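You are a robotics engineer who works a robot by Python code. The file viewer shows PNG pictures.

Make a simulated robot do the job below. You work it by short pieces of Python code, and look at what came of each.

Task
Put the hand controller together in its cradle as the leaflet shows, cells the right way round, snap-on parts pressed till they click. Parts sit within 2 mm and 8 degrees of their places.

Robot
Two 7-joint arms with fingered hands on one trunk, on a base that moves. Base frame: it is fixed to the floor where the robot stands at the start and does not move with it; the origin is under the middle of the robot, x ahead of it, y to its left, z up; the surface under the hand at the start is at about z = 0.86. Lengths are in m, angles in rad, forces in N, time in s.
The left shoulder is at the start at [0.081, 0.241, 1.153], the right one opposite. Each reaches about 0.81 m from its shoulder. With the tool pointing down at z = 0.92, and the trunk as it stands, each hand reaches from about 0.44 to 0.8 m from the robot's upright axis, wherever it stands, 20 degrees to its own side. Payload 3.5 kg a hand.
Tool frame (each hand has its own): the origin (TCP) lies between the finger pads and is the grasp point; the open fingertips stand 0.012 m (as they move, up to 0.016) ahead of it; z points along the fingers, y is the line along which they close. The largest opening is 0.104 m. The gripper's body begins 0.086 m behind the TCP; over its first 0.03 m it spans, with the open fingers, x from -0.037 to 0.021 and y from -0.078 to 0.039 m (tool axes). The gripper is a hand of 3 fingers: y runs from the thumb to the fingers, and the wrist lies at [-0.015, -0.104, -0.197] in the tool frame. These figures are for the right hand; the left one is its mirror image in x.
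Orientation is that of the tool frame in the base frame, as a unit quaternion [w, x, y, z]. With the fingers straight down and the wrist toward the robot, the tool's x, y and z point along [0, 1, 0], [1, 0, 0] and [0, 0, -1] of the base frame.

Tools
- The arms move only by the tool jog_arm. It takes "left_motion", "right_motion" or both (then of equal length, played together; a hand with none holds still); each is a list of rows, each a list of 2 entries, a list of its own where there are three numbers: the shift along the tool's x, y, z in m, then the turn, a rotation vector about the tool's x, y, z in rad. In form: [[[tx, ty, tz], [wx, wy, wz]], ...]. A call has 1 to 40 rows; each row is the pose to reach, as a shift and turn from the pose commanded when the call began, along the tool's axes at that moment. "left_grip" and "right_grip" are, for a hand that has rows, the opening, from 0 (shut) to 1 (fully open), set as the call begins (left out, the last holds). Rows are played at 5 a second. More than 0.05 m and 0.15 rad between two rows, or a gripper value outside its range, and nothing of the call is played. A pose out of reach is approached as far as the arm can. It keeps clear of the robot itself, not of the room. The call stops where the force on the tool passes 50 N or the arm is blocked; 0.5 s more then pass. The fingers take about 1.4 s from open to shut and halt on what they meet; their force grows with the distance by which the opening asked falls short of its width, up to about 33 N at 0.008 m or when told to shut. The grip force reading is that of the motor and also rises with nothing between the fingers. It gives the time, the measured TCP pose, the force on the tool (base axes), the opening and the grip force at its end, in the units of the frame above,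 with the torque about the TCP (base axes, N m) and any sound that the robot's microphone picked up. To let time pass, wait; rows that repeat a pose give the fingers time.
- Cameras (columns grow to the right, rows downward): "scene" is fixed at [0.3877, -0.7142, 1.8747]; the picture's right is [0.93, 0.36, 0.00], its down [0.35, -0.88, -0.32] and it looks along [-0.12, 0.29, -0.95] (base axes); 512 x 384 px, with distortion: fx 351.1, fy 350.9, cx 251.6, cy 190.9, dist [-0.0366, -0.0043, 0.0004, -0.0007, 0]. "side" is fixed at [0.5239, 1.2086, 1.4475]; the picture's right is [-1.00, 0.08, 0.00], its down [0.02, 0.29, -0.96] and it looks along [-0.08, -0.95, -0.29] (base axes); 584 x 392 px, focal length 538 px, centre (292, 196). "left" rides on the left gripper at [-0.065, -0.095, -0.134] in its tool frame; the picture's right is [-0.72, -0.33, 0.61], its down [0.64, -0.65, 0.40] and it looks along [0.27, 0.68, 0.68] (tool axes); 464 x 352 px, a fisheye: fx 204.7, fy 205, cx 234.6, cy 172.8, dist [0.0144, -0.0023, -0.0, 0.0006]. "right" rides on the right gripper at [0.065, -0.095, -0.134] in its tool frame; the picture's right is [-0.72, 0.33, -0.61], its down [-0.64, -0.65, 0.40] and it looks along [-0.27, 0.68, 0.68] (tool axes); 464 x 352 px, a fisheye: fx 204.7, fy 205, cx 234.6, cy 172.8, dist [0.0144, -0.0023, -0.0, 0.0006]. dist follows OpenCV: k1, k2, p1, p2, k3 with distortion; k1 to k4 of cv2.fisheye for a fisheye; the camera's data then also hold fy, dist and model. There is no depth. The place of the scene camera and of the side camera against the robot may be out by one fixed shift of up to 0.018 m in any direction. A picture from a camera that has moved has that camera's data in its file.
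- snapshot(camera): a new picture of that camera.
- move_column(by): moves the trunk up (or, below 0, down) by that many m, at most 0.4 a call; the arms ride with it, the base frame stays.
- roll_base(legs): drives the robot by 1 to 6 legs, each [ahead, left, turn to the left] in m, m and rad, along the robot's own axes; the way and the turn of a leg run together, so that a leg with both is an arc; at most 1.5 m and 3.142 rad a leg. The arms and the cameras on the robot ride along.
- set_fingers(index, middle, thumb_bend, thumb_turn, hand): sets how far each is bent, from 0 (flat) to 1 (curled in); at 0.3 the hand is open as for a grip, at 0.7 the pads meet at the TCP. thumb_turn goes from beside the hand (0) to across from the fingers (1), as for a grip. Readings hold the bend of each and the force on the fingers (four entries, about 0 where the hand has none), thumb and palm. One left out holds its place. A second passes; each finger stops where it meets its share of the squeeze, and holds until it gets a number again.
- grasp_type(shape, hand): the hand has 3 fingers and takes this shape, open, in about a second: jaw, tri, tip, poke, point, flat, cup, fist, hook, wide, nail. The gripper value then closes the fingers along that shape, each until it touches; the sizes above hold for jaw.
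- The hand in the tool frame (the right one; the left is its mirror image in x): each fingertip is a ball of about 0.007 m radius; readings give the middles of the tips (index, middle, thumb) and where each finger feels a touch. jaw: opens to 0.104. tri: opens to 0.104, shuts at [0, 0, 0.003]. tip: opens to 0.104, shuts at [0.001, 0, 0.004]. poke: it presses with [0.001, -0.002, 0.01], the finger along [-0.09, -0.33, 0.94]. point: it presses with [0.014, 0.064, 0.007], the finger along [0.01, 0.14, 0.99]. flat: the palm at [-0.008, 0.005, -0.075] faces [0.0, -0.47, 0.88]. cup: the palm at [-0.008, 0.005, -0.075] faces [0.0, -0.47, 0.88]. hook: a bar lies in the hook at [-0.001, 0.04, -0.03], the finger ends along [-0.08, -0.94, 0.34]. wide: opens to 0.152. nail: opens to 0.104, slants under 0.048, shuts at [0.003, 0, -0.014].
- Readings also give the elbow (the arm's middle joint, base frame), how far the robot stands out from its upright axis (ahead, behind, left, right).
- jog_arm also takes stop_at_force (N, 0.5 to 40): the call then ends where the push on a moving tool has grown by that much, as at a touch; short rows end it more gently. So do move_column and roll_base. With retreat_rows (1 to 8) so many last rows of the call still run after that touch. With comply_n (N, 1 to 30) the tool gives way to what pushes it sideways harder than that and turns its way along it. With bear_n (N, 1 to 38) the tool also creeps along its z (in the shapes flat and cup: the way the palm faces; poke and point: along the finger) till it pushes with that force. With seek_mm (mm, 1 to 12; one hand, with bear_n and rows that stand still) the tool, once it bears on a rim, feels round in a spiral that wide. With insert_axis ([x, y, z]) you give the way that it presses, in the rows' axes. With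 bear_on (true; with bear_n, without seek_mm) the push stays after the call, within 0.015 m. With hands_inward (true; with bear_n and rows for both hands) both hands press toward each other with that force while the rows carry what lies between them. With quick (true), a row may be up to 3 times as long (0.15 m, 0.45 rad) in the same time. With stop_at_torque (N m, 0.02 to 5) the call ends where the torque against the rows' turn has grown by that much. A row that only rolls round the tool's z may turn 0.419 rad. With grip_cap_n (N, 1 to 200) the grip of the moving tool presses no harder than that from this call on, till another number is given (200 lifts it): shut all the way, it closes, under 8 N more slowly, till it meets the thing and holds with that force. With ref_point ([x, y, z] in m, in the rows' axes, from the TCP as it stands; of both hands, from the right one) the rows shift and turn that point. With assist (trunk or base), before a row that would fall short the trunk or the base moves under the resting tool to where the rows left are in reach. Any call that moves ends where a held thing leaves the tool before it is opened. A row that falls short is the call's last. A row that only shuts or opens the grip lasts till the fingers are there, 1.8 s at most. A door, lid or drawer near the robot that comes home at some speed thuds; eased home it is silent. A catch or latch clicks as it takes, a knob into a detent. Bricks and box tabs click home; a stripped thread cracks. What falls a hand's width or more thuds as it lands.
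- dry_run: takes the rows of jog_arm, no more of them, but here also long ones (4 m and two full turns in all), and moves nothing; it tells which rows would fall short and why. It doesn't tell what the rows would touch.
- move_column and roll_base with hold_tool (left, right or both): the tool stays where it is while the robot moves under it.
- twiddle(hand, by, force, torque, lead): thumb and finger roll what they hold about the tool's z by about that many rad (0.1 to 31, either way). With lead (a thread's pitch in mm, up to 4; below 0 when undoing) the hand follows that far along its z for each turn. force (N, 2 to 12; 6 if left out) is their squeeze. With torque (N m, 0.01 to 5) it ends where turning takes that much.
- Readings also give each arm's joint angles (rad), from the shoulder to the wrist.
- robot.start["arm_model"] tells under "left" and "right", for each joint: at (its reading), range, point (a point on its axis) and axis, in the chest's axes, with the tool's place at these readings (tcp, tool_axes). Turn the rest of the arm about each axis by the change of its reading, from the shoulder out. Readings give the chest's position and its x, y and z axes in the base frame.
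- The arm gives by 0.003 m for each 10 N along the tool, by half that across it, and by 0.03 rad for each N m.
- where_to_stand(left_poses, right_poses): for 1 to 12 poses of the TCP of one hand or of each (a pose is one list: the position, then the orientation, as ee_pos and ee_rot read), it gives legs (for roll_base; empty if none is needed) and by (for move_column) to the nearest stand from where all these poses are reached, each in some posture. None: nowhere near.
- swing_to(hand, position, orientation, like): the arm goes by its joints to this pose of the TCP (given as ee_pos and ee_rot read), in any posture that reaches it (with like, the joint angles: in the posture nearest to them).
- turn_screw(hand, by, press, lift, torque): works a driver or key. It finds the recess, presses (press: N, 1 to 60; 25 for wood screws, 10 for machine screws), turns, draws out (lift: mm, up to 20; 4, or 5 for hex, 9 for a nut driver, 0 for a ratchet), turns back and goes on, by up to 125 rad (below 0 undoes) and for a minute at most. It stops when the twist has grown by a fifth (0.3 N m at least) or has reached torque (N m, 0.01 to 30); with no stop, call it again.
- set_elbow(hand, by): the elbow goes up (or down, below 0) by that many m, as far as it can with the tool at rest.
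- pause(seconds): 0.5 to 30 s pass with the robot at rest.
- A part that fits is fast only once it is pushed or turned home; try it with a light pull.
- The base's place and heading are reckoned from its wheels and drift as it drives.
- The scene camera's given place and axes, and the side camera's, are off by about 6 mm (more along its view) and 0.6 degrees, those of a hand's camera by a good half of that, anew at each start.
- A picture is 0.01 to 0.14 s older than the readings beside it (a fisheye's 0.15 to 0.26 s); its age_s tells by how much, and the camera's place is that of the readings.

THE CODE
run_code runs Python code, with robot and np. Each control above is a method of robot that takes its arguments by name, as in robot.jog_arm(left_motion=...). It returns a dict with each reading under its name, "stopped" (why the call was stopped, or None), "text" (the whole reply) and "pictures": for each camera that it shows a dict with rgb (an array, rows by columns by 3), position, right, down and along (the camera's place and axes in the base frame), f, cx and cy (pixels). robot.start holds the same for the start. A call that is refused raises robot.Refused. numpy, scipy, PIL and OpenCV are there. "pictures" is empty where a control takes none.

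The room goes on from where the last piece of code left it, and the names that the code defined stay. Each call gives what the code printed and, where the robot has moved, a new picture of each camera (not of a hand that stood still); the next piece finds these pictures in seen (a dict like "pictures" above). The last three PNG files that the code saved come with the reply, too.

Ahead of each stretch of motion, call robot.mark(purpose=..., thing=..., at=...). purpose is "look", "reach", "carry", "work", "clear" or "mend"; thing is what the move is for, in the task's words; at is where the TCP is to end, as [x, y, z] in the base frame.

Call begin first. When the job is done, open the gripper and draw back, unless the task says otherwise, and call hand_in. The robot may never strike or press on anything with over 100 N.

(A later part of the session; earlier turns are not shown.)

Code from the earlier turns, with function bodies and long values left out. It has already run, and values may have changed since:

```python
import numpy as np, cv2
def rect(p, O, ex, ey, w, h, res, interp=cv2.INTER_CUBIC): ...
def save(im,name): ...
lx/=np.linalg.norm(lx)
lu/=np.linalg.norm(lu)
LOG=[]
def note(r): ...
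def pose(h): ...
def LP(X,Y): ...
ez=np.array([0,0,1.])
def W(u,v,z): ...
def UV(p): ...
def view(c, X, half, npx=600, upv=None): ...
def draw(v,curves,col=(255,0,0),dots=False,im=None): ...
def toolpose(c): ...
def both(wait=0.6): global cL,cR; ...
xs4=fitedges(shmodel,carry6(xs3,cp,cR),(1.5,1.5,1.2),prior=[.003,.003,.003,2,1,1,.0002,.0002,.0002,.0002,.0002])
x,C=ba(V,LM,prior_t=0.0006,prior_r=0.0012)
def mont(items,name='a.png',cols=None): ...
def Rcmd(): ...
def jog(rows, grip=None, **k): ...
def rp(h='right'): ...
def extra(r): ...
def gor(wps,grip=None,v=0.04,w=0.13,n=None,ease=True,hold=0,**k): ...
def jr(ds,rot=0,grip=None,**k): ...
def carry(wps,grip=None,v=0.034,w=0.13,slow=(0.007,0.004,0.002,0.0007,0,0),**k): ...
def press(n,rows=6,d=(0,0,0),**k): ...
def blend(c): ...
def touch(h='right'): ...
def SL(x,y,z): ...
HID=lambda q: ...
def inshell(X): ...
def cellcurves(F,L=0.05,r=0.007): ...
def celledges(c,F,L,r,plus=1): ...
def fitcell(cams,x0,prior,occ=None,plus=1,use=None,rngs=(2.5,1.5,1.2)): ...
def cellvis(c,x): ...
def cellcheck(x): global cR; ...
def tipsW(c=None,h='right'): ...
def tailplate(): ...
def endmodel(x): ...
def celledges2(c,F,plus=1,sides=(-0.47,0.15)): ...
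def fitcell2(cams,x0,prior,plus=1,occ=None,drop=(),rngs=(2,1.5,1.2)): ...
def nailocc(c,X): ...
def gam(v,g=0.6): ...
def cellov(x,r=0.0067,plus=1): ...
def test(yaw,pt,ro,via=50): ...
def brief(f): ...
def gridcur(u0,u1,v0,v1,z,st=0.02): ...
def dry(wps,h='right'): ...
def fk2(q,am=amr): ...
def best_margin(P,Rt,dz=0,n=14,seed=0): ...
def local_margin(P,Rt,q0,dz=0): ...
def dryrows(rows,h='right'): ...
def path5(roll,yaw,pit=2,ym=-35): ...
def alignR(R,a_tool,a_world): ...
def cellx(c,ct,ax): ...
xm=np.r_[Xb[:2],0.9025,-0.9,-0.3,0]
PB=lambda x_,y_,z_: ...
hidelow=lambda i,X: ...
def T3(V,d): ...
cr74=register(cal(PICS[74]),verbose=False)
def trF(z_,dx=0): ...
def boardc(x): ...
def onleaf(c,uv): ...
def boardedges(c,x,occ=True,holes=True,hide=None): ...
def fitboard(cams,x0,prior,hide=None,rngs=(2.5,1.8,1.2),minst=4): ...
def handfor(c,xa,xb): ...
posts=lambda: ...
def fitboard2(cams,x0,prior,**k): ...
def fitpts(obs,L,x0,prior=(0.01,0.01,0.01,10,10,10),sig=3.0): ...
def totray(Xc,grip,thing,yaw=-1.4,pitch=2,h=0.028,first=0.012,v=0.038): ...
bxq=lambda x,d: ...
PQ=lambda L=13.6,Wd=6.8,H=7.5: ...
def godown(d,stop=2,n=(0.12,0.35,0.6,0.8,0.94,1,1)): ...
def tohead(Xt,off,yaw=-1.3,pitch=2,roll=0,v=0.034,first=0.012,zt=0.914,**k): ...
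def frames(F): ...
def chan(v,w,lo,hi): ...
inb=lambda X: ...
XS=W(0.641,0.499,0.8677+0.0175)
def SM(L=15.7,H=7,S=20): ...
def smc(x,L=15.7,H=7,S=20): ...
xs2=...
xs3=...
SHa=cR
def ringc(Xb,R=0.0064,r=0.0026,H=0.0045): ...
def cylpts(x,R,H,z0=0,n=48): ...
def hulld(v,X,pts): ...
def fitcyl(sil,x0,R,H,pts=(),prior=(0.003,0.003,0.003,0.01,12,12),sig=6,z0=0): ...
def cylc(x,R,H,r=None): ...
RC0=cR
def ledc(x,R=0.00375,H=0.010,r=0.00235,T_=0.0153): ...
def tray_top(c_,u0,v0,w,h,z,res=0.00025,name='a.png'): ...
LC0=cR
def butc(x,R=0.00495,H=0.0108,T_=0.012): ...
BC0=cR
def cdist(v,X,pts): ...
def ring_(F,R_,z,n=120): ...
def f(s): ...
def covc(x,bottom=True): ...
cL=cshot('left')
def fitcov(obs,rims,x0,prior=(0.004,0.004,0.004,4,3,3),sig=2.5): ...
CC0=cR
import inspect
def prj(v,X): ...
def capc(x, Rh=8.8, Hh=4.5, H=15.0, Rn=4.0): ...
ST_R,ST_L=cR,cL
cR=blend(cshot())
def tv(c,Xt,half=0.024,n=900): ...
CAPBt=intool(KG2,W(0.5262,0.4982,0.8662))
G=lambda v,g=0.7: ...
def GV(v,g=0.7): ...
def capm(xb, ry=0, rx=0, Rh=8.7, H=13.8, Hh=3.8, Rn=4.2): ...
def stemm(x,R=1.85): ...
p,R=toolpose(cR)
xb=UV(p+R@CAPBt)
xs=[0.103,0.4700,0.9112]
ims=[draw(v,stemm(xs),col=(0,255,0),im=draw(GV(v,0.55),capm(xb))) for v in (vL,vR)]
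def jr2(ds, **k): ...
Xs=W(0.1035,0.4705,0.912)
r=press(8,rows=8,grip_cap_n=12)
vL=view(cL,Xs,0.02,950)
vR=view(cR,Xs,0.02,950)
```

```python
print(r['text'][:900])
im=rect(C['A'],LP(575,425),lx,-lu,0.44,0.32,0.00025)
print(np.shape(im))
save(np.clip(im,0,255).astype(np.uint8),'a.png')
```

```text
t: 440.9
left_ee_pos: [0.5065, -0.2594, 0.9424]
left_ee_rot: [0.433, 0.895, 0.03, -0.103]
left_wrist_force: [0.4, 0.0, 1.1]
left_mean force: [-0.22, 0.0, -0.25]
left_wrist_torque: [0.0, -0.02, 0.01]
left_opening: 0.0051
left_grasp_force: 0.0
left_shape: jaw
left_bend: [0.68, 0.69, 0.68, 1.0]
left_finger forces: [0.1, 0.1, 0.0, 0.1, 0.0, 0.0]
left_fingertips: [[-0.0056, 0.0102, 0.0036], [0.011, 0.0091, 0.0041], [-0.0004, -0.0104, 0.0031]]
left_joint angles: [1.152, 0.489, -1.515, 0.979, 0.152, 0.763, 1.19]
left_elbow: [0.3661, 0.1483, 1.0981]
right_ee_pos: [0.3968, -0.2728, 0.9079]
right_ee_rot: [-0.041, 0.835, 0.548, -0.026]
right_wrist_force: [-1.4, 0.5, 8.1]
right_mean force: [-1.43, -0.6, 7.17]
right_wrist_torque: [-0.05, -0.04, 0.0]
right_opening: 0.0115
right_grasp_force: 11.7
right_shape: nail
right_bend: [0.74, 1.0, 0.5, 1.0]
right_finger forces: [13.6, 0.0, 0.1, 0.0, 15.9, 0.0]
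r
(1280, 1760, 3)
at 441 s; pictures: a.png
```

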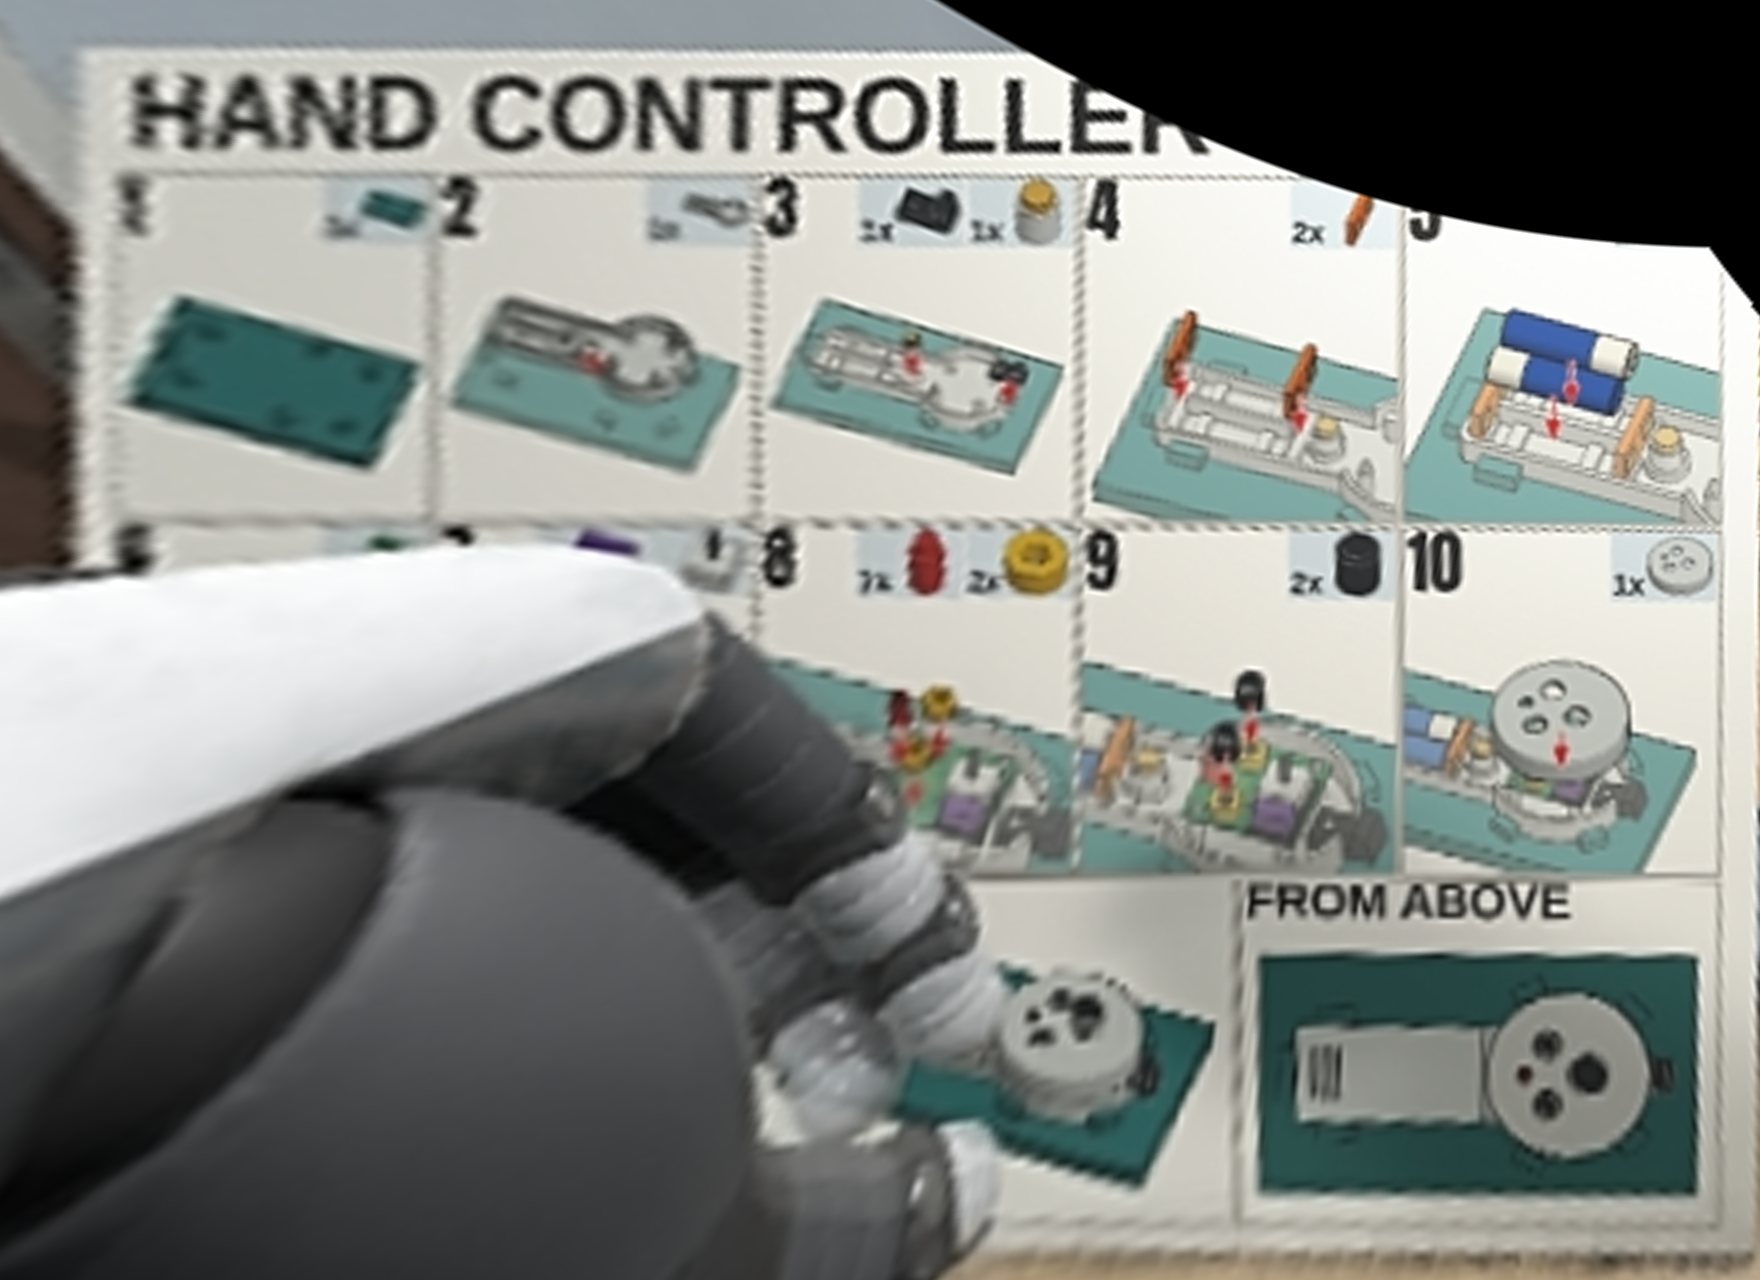

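```python
print(r['text'][900:])
print(brief(note))
```

```text
ight_fingertips: [[0.0023, 0.0129, -0.0129], [-0.0086, -0.0017, -0.0585], [0.0019, -0.0153, -0.0147]]
right_touch: [[0.0017, 0.0083, -0.0081], -, [0.0008, -0.0096, -0.0086]]
right_joint angles: [1.281, 0.297, -1.496, 1.709, 0.653, -1.492, 1.429]
right_elbow: [0.1421, -0.4732, 1.122]
right joints allow a turn about the tool's z of: [1.745, -2.269]
trunk travel left (down, up): [-0.331, 0.423]
robot x, y, heading: [-0.0507, -0.0692, -0.401]
stands out: [0.621, 0.24, 0.421, 0.357]
chest position: [-0.0149, -0.0798, 1.2374]
chest axes: [[0.9163, -0.387, -0.1033], [0.3891, 0.9212, 0.0001], [0.0951, -0.0403, 0.9947]]
r items + NULL|self (0) get_iter for_iter:to L3 unpack_sequence =k, v; k 'pictures' compare_op:bool(!=) pop_jump_if_true:to L2 jump_backward:to L1 v ST k =; jump_backward:to L1 end_for ; LOG append + NULL|self r items + NULL|self (0) get_iter k v swap <MAP0> swap get_iter for_iter:to L6 unpack_sequence =k, v; k 'pictures' compare_op:bool(!=) pop_jump_if_true:to L5 jump_backward:to L4 k, v map_add jump_backward:to L4 end_for ; swap =v; =k; (1) ; r RET; swap ; swap =v; =k; reraise
at 441 s; pictures: none, as the robot has not moved
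```

```python
for L in LOG:
    tx=L.get('text','')
    for ln in tx.split('\n'):
        if 'heard' in ln: print(L.get('t'),ln[:160], np.round(L.get('right_wrist_force'),1))
print(LOG[-2].get('stopped'))
print([ln for ln in LOG[-2]['text'].split('\n') if not ln.startswith(('left_','right_','chest'))])
```

```text
45.0 heard: snap [0.6 0.7 3.4]
189.7 heard: snap [ 0.6 -0.5  4.6]
191.6 heard: pop [-0.2  1.2  0.4]
206.4 heard: snap [-0.6  0.9  8.1]
219.8 heard: snap [-0.6 -0.8  7.9]
276.3 heard: snap [-1.9  0.7  5.5]
300.9 heard: snap [-1.6  0.3  6.5]
415.9 heard: snap [-2.  -0.9 10. ]
stopped in row 7 (right hand): the force on the tool changed by as much as was asked; the commanded pose now lies on the row's line, as far along as the tool got
['t: 439.2', "right joints allow a turn about the tool's z of: [1.745, -2.269]", 'trunk travel left (down, up): [-0.331, 0.423]', 'robot x, y, heading: [-0.0507, -0.0692, -0.401]', 'stands out: [0.622, 0.24, 0.421, 0.357]', "stopped in row 7 (right hand): the force on the tool changed by as much as was asked; the commanded pose now lies on the row's line, as far along as the tool got"]
at 441 s; pictures: none, as the robot has not moved
```

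```python
Xs=W(0.1035,0.4705,0.912)
vL=view(cL,Xs,0.016,950); vR=view(cR,Xs,0.016,950)
xb=[0.1025,0.4702,0.9052]
ims=[draw(v,stemm([0.1025,0.4702,0.9112]),col=(0,255,0),im=draw(GV(v,0.5),capm(xb))) for v in (vL,vR)]
mont([G(vL,0.5),G(vR,0.5)]+ims,'a.png',2)
```

```text
at 441 s; pictures: a.png
```

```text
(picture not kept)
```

```python
cLp,cRp=cL,cR
r=press(13,rows=7)
touch()
both(0)
vL=view(cL,Xs,0.016,950); vR=view(cR,Xs,0.016,950)
mont([G(vL,0.5),G(vR,0.5)],'a.png',2)
```

```text
t 442.6 uvz [0.1042 0.4716 0.9066] ang [-1.5 -0.3 -5.5] F [-0.1  0.3 11.2] open 0.0119 ff 16.5 0.1 18.1 
   | heard: snap, pop
   touch [[0.0018, 0.0082, -0.0077], None, [0.0013, -0.01, -0.0077]] tips [0.0023, 0.0129, -0.0129] [0.0019, -0.0153, -0.0147] 
reg n 42 rms px 0.08 d [-1.1 -0.5  0.2 -0.4  0.4  0.7] tcp [0.1034 0.4711 0.9059]
   reg ang [-1.48 -0.44 -5.47] cam [0.1044 0.471  0.9065]
at 443 s; pictures: scene, side, a.png
```

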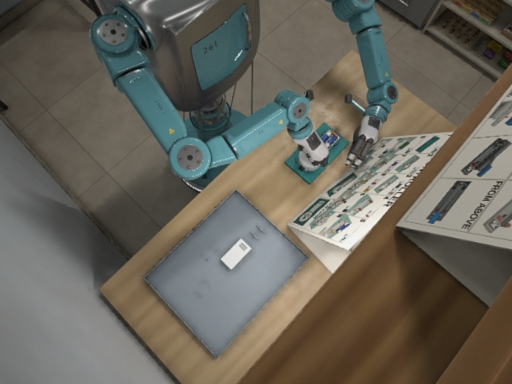

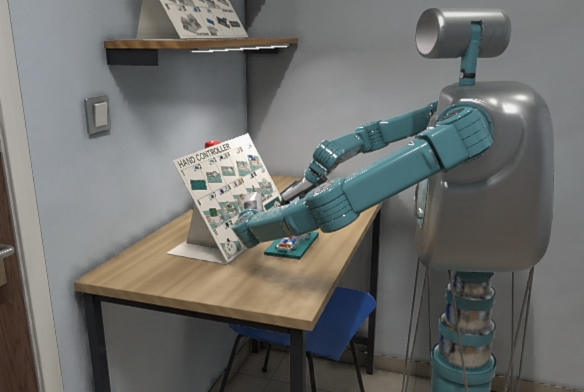

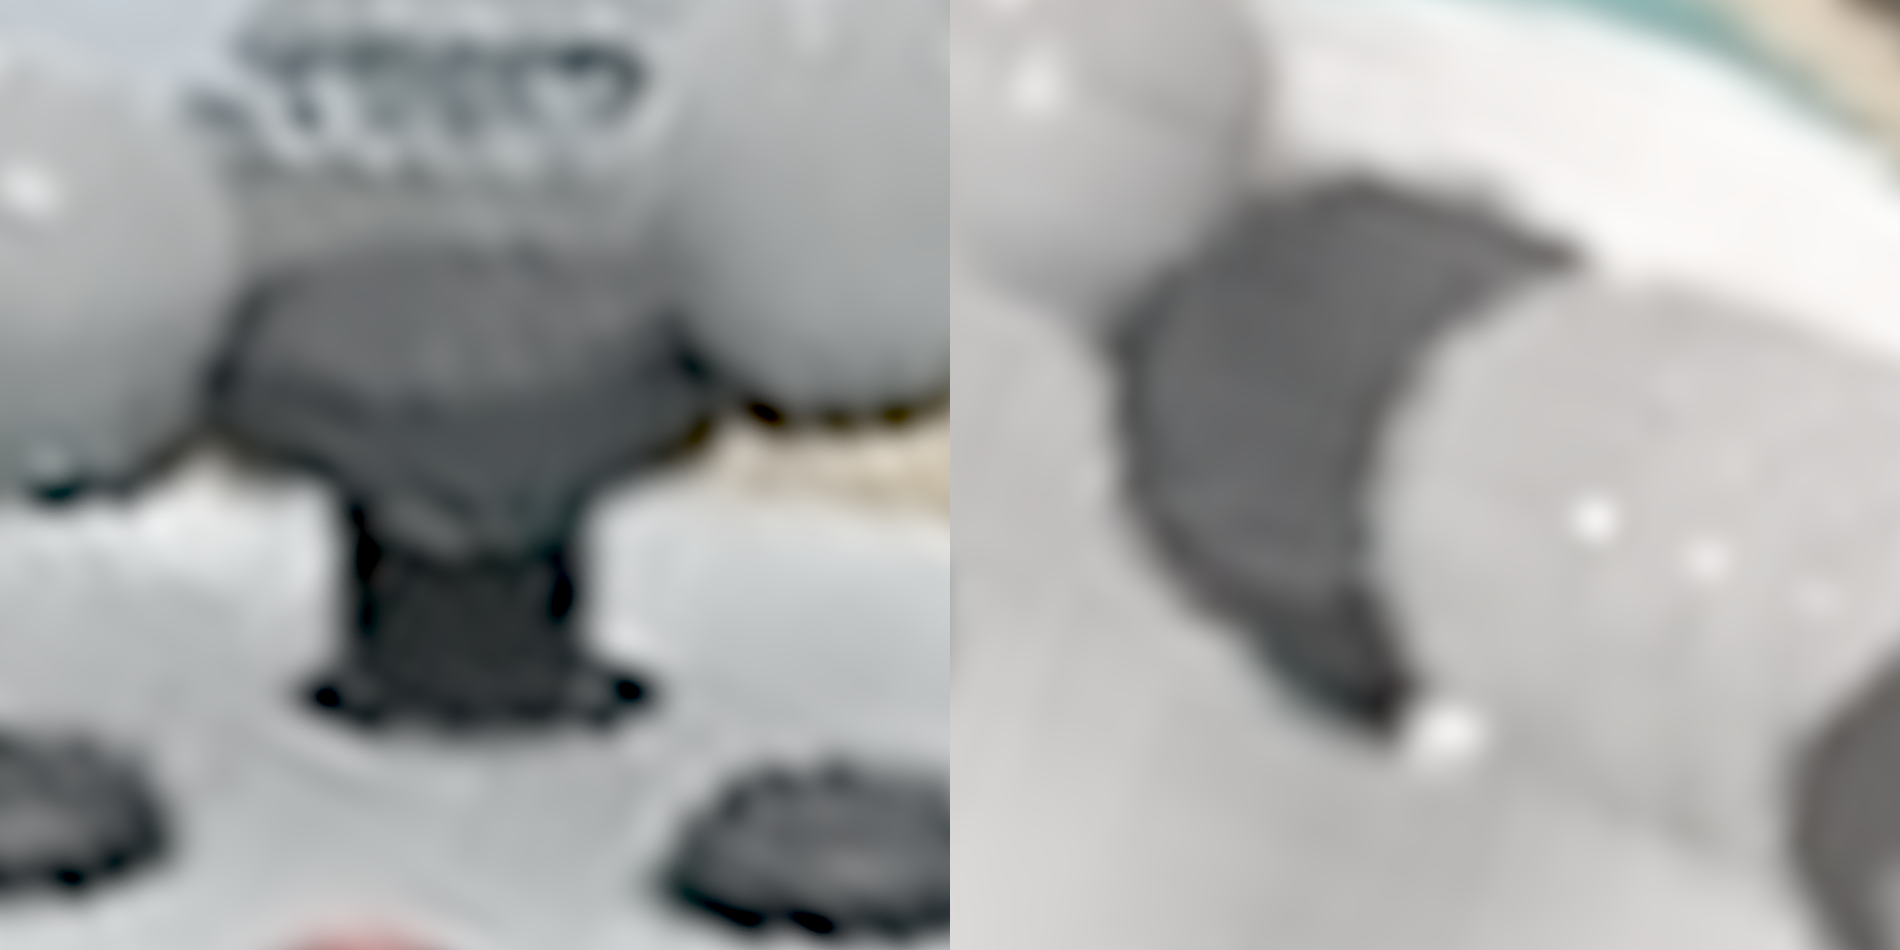

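```python
cLs,cRs=cL,cR
r=jr([(0,0,0.002),(0,0,0.004),(0,0,0.0055),(0,0,0.0055),(0,0,0.0055)],grip_cap_n=7)
touch()
both(0)
vL=view(cL,Xs,0.016,950); vR=view(cR,Xs,0.016,950)
mont([G(vL,0.5),G(vR,0.5)],'a.png',2)
```

```text
t 443.6 uvz [0.1035 0.4705 0.9084] ang [-1.5 -0.4 -5.7] F [-0.7  1.1  4.2] open 0.0117 ff 10.2 0.0 10.1 
   touch [[0.0025, 0.0077, -0.0083], None, [0.0025, -0.0102, -0.0083]] tips [0.0023, 0.0129, -0.0129] [0.0019, -0.0153, -0.0147] 
reg n 41 rms px 0.10 d [-1.3  0.4  0.6 -0.7  0.4  0.6] tcp [0.1036 0.4706 0.9069]
   reg ang [-1.5  -0.32 -5.74] cam [0.1041 0.4711 0.9082]
at 444 s; pictures: scene, side, a.png
```

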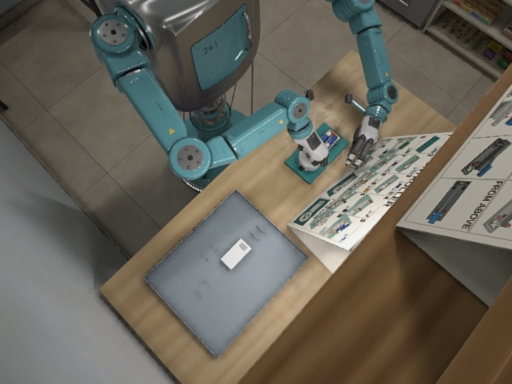

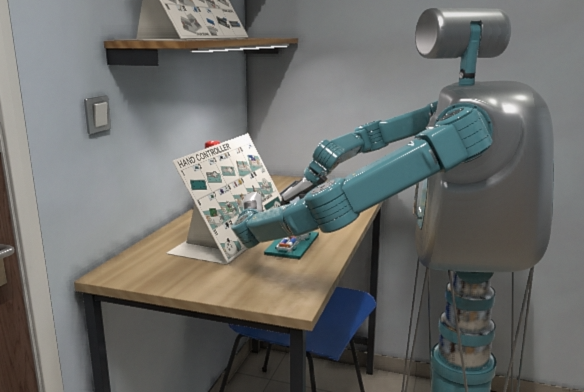

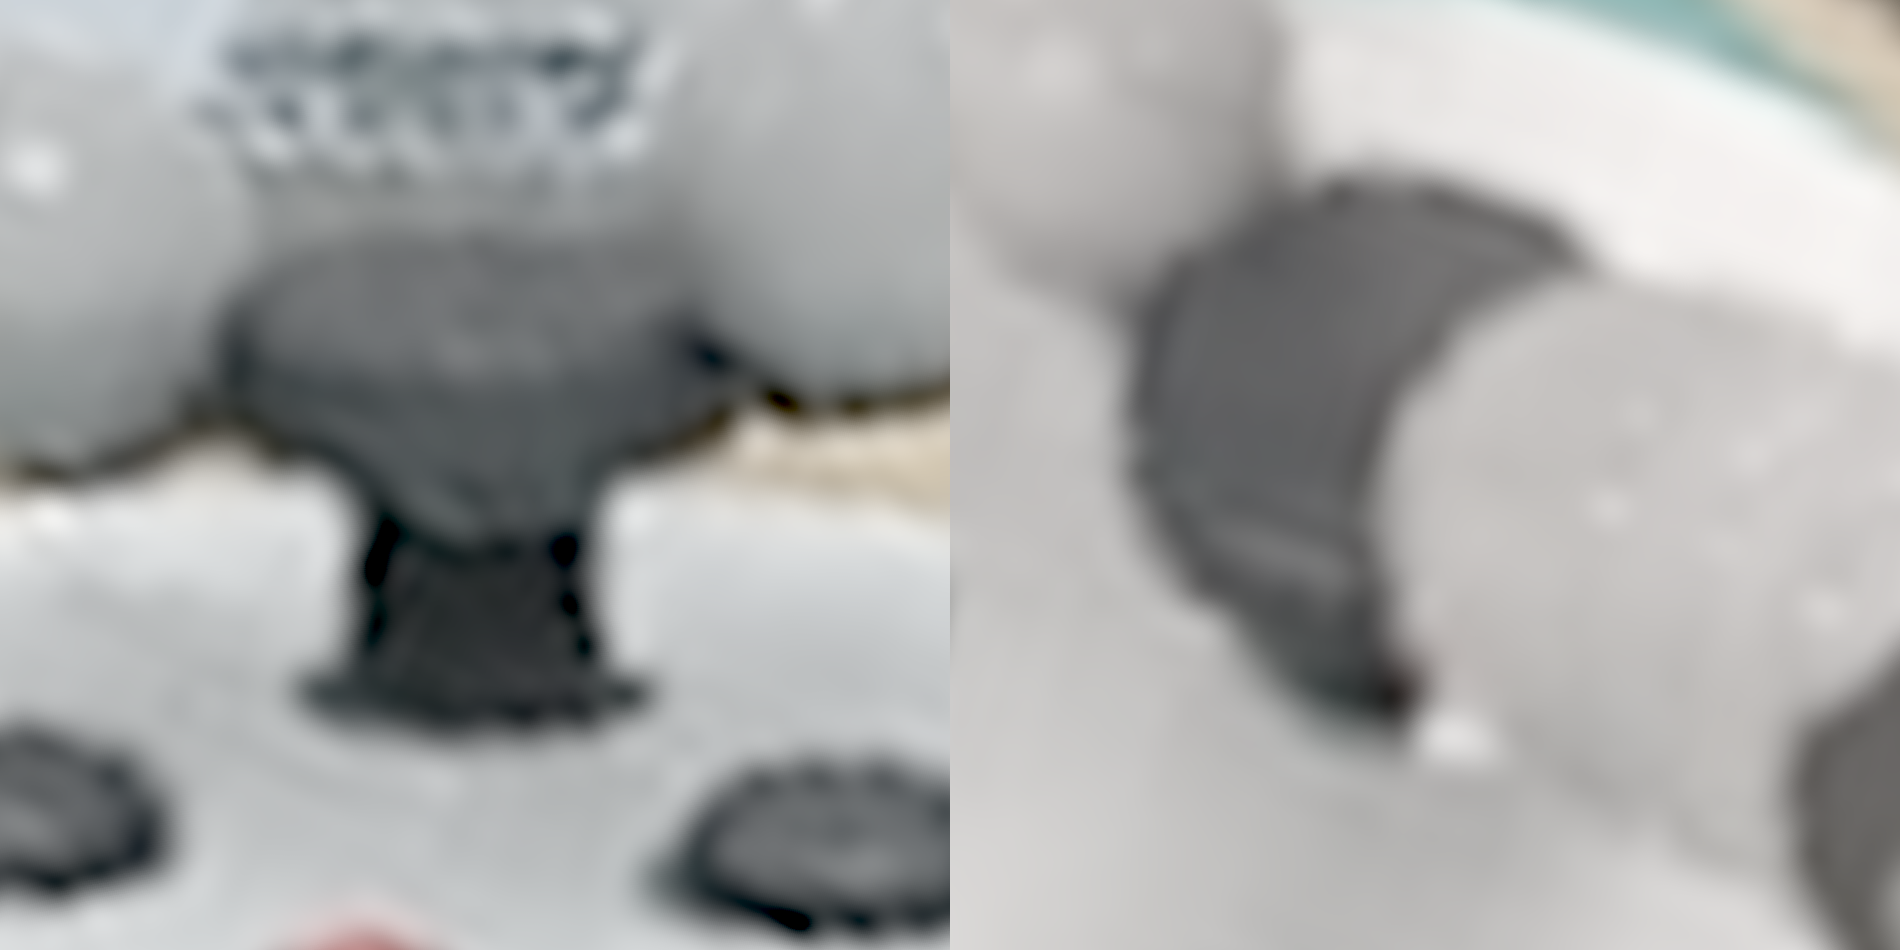

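```python
cLu,cRu=cL,cR
r=jr([(0,0,0.002),(0,0,0.0035),(0,0,0.0048),(0,0,0.0048),(0,0,0.0048)])
touch()
both(0)
vL=view(cL,Xs,0.016,950); vR=view(cR,Xs,0.016,950)
mont([G(vL,0.5),G(vR,0.5)],'a.png',2)
```

```text
t 444.7 uvz [0.1039 0.47   0.9103] ang [-1.4 -0.2 -5.9] F [-0.7  0.5  0.2] open 0.0108 ff 4.2 0.0 4.3 
   touch [[0.002, 0.0075, -0.0083], None, [0.003, -0.0099, -0.008]] tips [0.0029, 0.0121, -0.0132] [0.0032, -0.0167, -0.0153] 
reg n 41 rms px 0.36 d [-1.2  0.9  0.6 -1.6 -0.1  1. ] tcp [0.1046 0.4712 0.9095]
   reg ang [-1.5  -0.23 -5.84] cam [0.1046 0.4721 0.911 ]
at 445 s; pictures: scene, side, a.png
```

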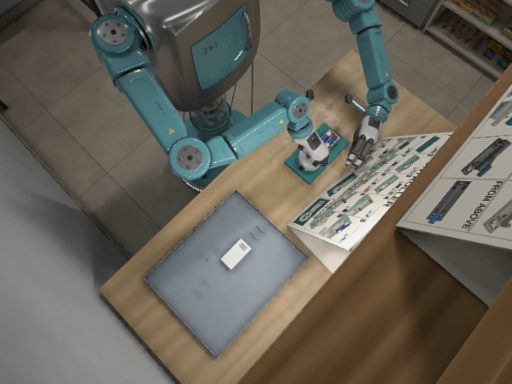

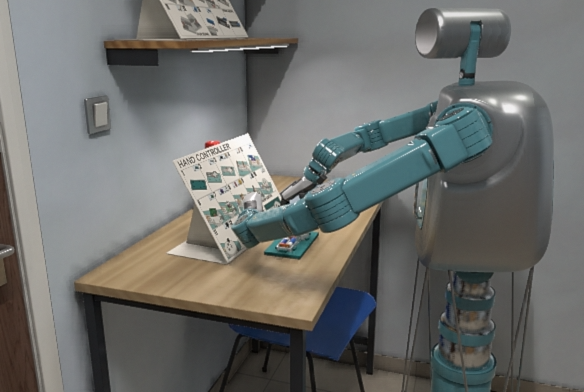

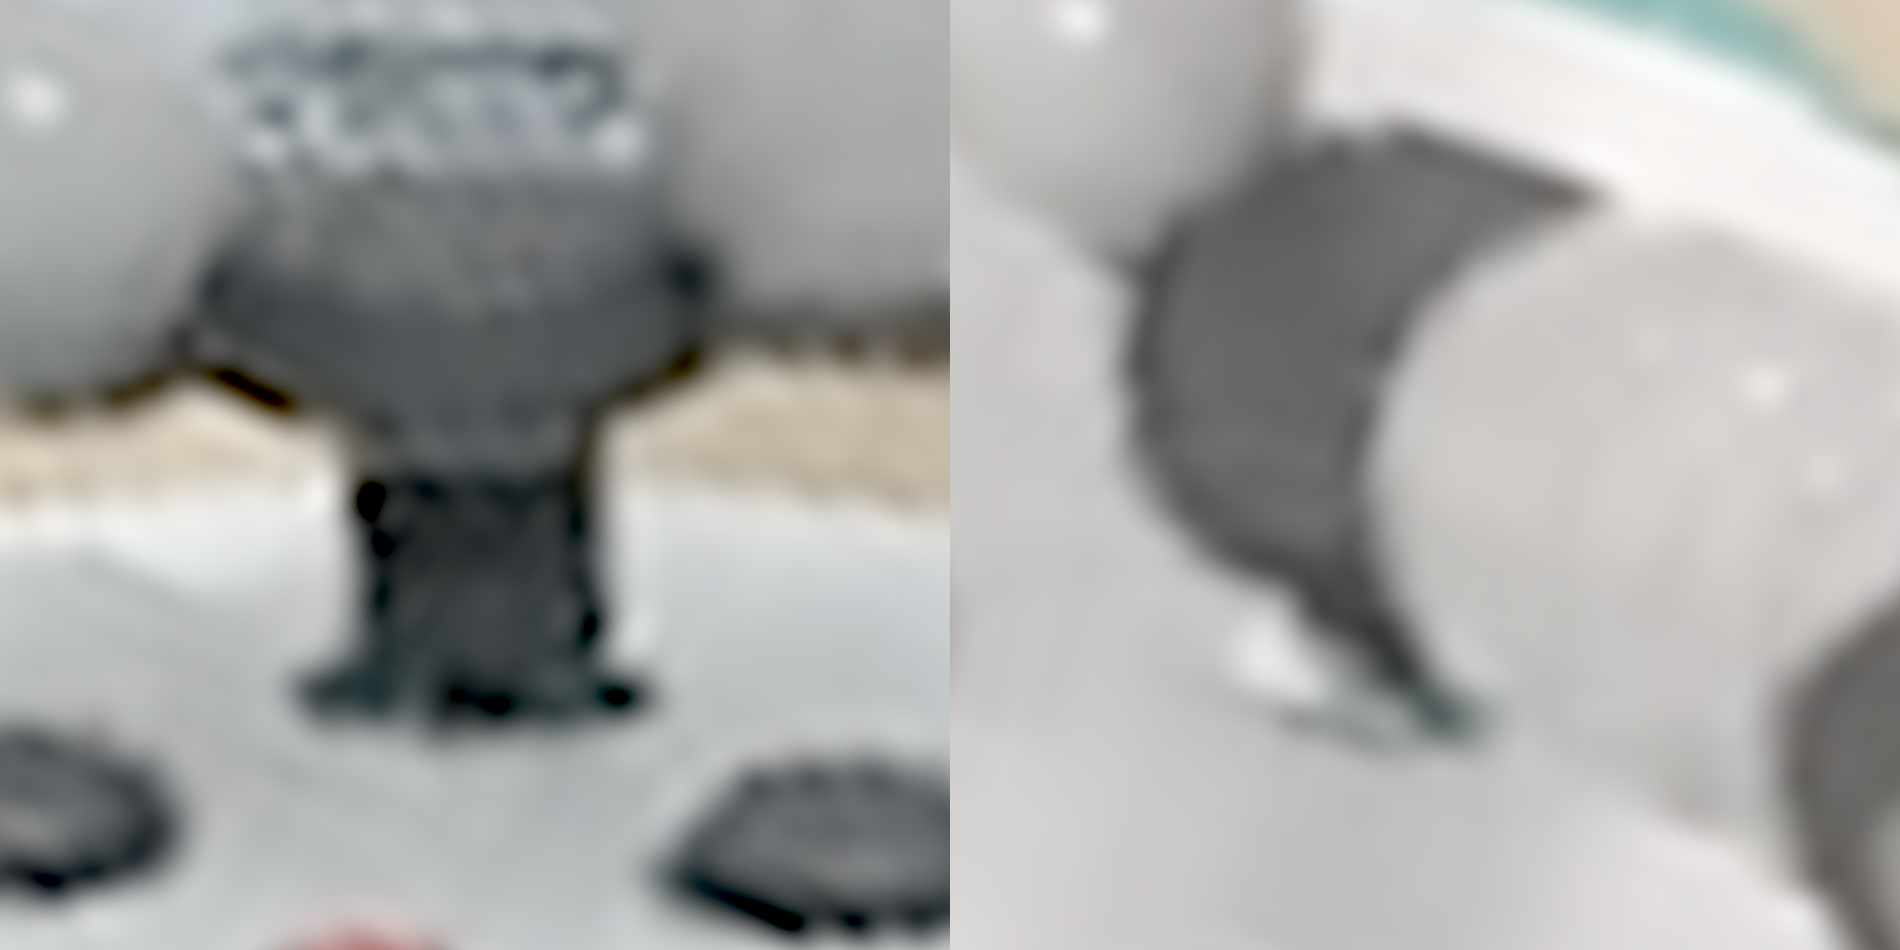

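```python
both(0); cLq,cRq=cL,cR
Xw=W(0.094,0.4705,0.901)
ims=[G(view(c,Xw,0.03,640),0.7) for c in (cLp,cLu,cLq)]+[G(view(c,Xw,0.03,640),0.9) for c in (cRp,cRu,cRq)]
mont(ims,'a.png',3)
Xw=W(0.1025,0.4702,0.904)
ims=[G(view(c,Xw,0.011,480),0.6) for c in (ST_L,cLp,cLu,cLq)]+[G(view(c,Xw,0.011,480),1.0) for c in (ST_R,cRp,cRu,cRq)]
mont(ims,'b.png',4)
```

```text
reg n 41 rms px 0.36 d [-1.2  0.9  0.6 -1.6 -0.1  1.1] tcp [0.1046 0.4712 0.9095]
   reg ang [-1.5  -0.24 -5.84] cam [0.1046 0.4721 0.911 ]
at 445 s; pictures: a.png, b.png
```

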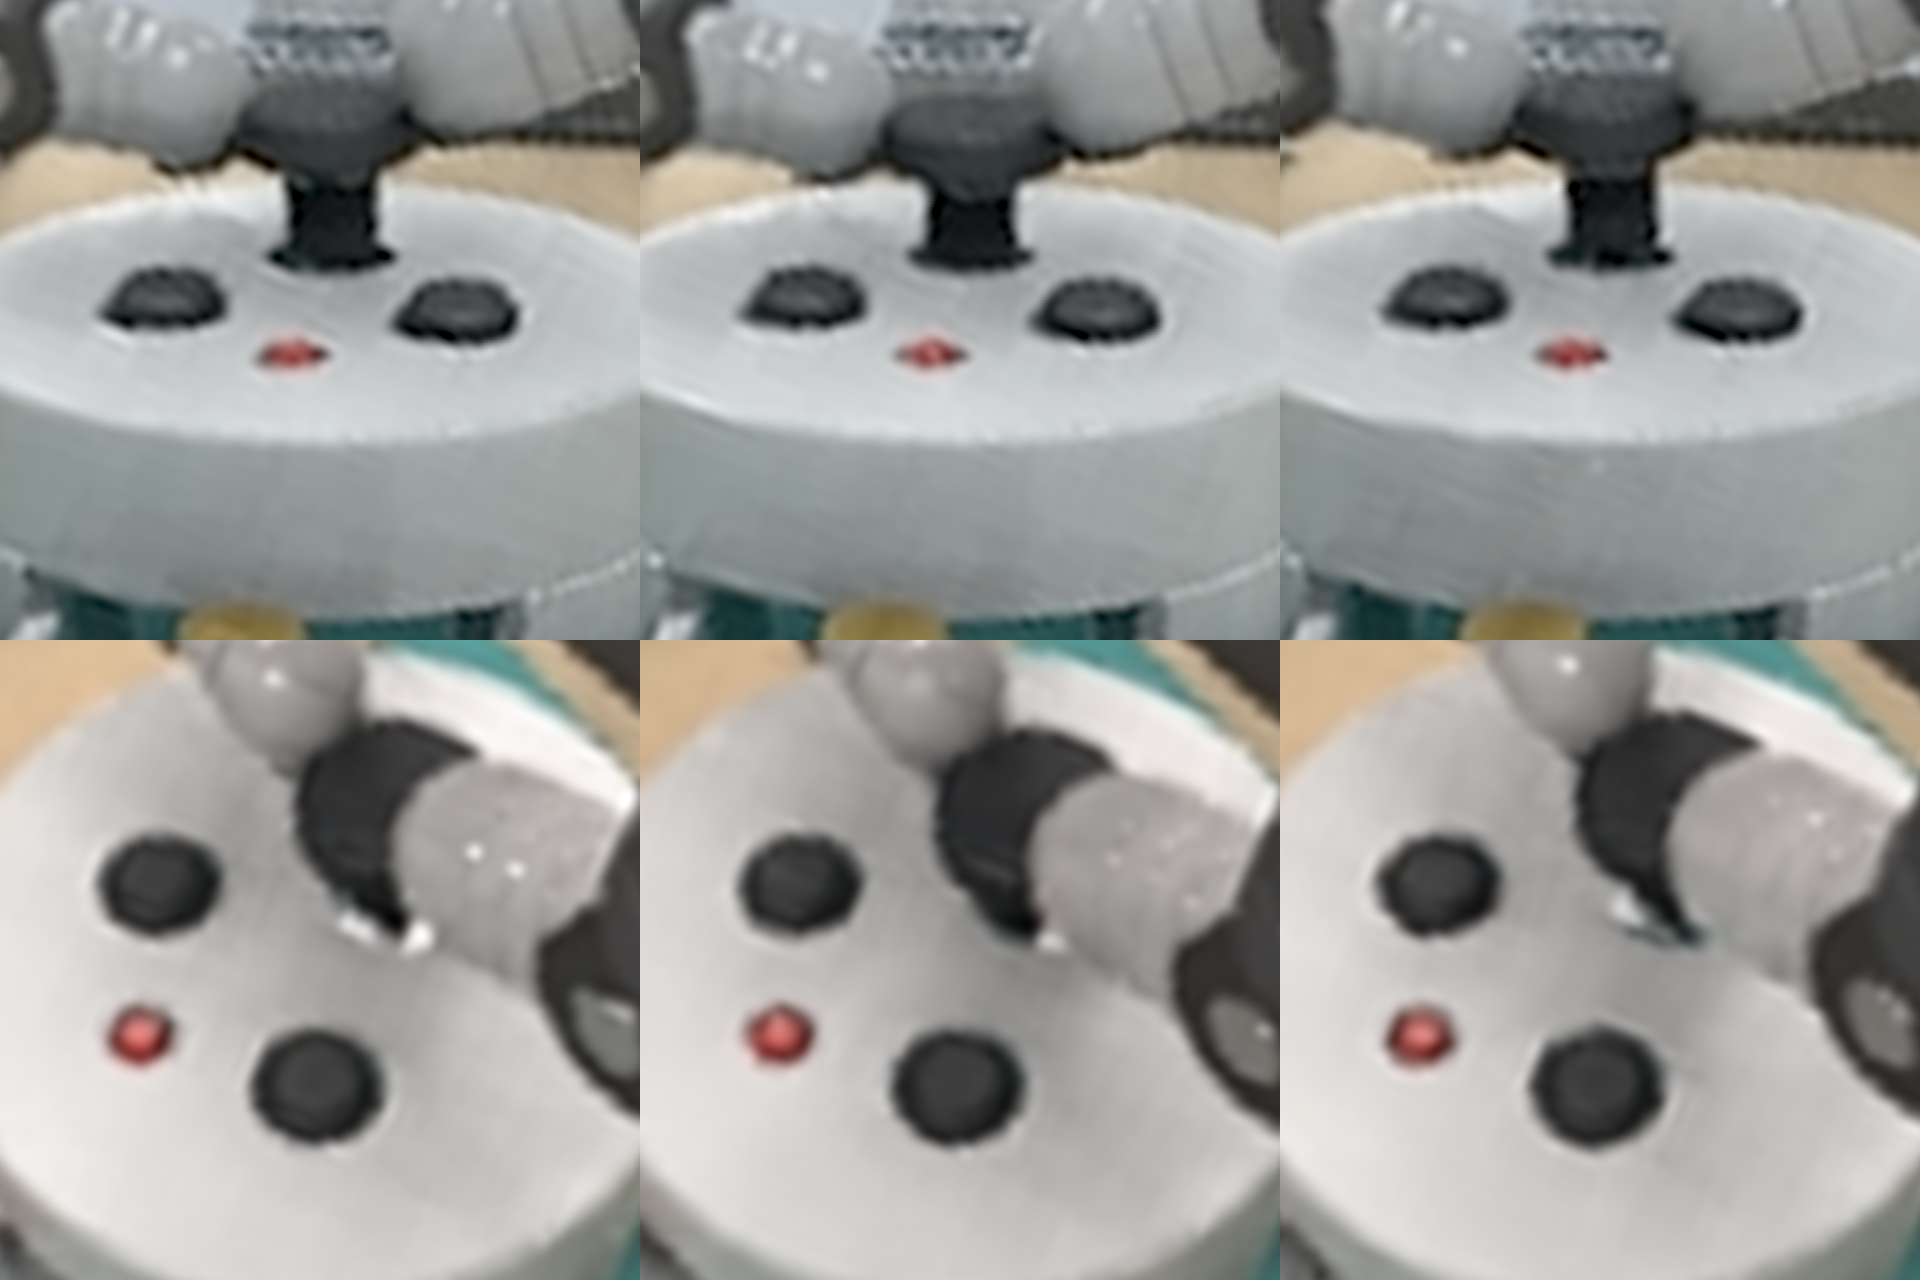

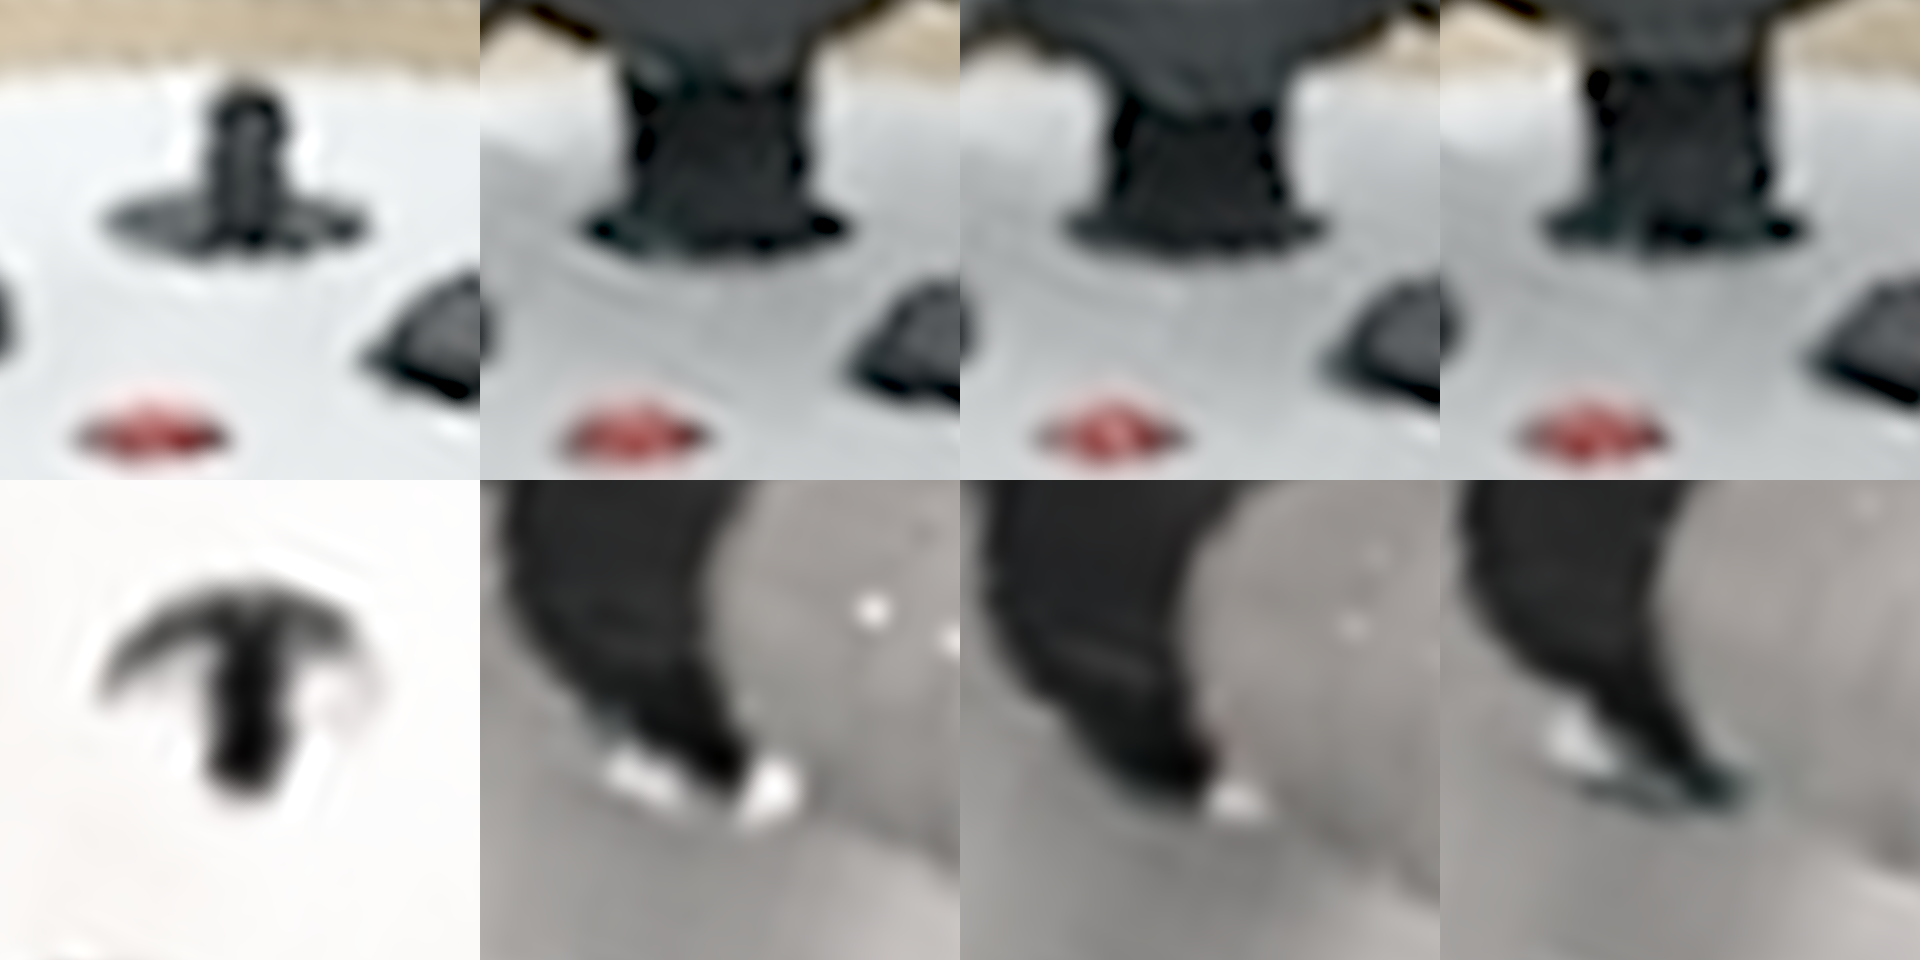

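```python
cands=[k for k,v in globals().items() if isinstance(v,dict) and 'rgb' in v and 'position' in v and 'src' not in v and len(k)<8]
out=[]
for k in cands:
    c=globals()[k]
    try:
        u=UV(c['position'])
        if u[0]<0.15 and u[2]<1.1: out.append((k,np.round(u,3).tolist()))
    except Exception as e: pass
print(out)
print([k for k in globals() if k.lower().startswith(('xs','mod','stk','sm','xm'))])
```

```text
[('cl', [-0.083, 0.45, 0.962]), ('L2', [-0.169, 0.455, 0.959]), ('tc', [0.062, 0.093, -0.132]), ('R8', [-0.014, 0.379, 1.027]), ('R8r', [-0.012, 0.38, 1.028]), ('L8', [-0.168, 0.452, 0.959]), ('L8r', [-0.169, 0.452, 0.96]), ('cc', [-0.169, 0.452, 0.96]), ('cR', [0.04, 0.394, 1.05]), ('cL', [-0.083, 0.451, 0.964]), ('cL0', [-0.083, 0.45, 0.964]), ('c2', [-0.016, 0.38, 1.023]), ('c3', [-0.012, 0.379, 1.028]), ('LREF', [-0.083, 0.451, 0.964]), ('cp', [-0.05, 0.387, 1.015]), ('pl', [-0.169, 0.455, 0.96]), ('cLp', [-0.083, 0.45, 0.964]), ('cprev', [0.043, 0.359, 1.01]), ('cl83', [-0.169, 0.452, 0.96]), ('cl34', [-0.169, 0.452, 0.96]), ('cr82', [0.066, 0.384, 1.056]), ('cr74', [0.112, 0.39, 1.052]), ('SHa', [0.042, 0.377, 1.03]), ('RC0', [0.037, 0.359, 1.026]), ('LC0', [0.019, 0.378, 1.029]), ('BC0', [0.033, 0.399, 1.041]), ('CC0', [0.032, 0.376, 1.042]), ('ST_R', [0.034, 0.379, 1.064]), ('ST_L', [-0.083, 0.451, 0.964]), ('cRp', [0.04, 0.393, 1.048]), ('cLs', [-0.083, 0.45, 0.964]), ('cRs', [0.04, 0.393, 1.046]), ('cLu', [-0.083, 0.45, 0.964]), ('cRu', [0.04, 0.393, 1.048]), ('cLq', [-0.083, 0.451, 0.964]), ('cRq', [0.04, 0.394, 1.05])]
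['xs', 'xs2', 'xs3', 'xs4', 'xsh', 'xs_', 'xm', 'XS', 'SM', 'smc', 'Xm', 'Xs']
at 445 s; pictures: none, as the robot has not moved
```

```python
print(SM if not isinstance(SM,dict) else {k:np.round(v,1).tolist() for k,v in SM.items()}); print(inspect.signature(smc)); print(XS, xs2, xs3, xs4, xm)
Xw=W(0.1025,0.4702,0.899)
ims=[G(view(c,Xw,0.024,640),0.9) for c in (RC0,LC0,BC0,CC0,SHa,cr74)]
mont(ims,'a.png',3)
```

```text
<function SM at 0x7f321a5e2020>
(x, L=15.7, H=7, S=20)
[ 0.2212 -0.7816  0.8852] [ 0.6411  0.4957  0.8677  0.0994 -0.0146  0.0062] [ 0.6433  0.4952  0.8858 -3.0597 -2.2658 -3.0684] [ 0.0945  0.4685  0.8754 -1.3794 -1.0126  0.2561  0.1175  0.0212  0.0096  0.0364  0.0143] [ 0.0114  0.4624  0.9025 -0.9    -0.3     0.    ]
at 445 s; pictures: a.png
```

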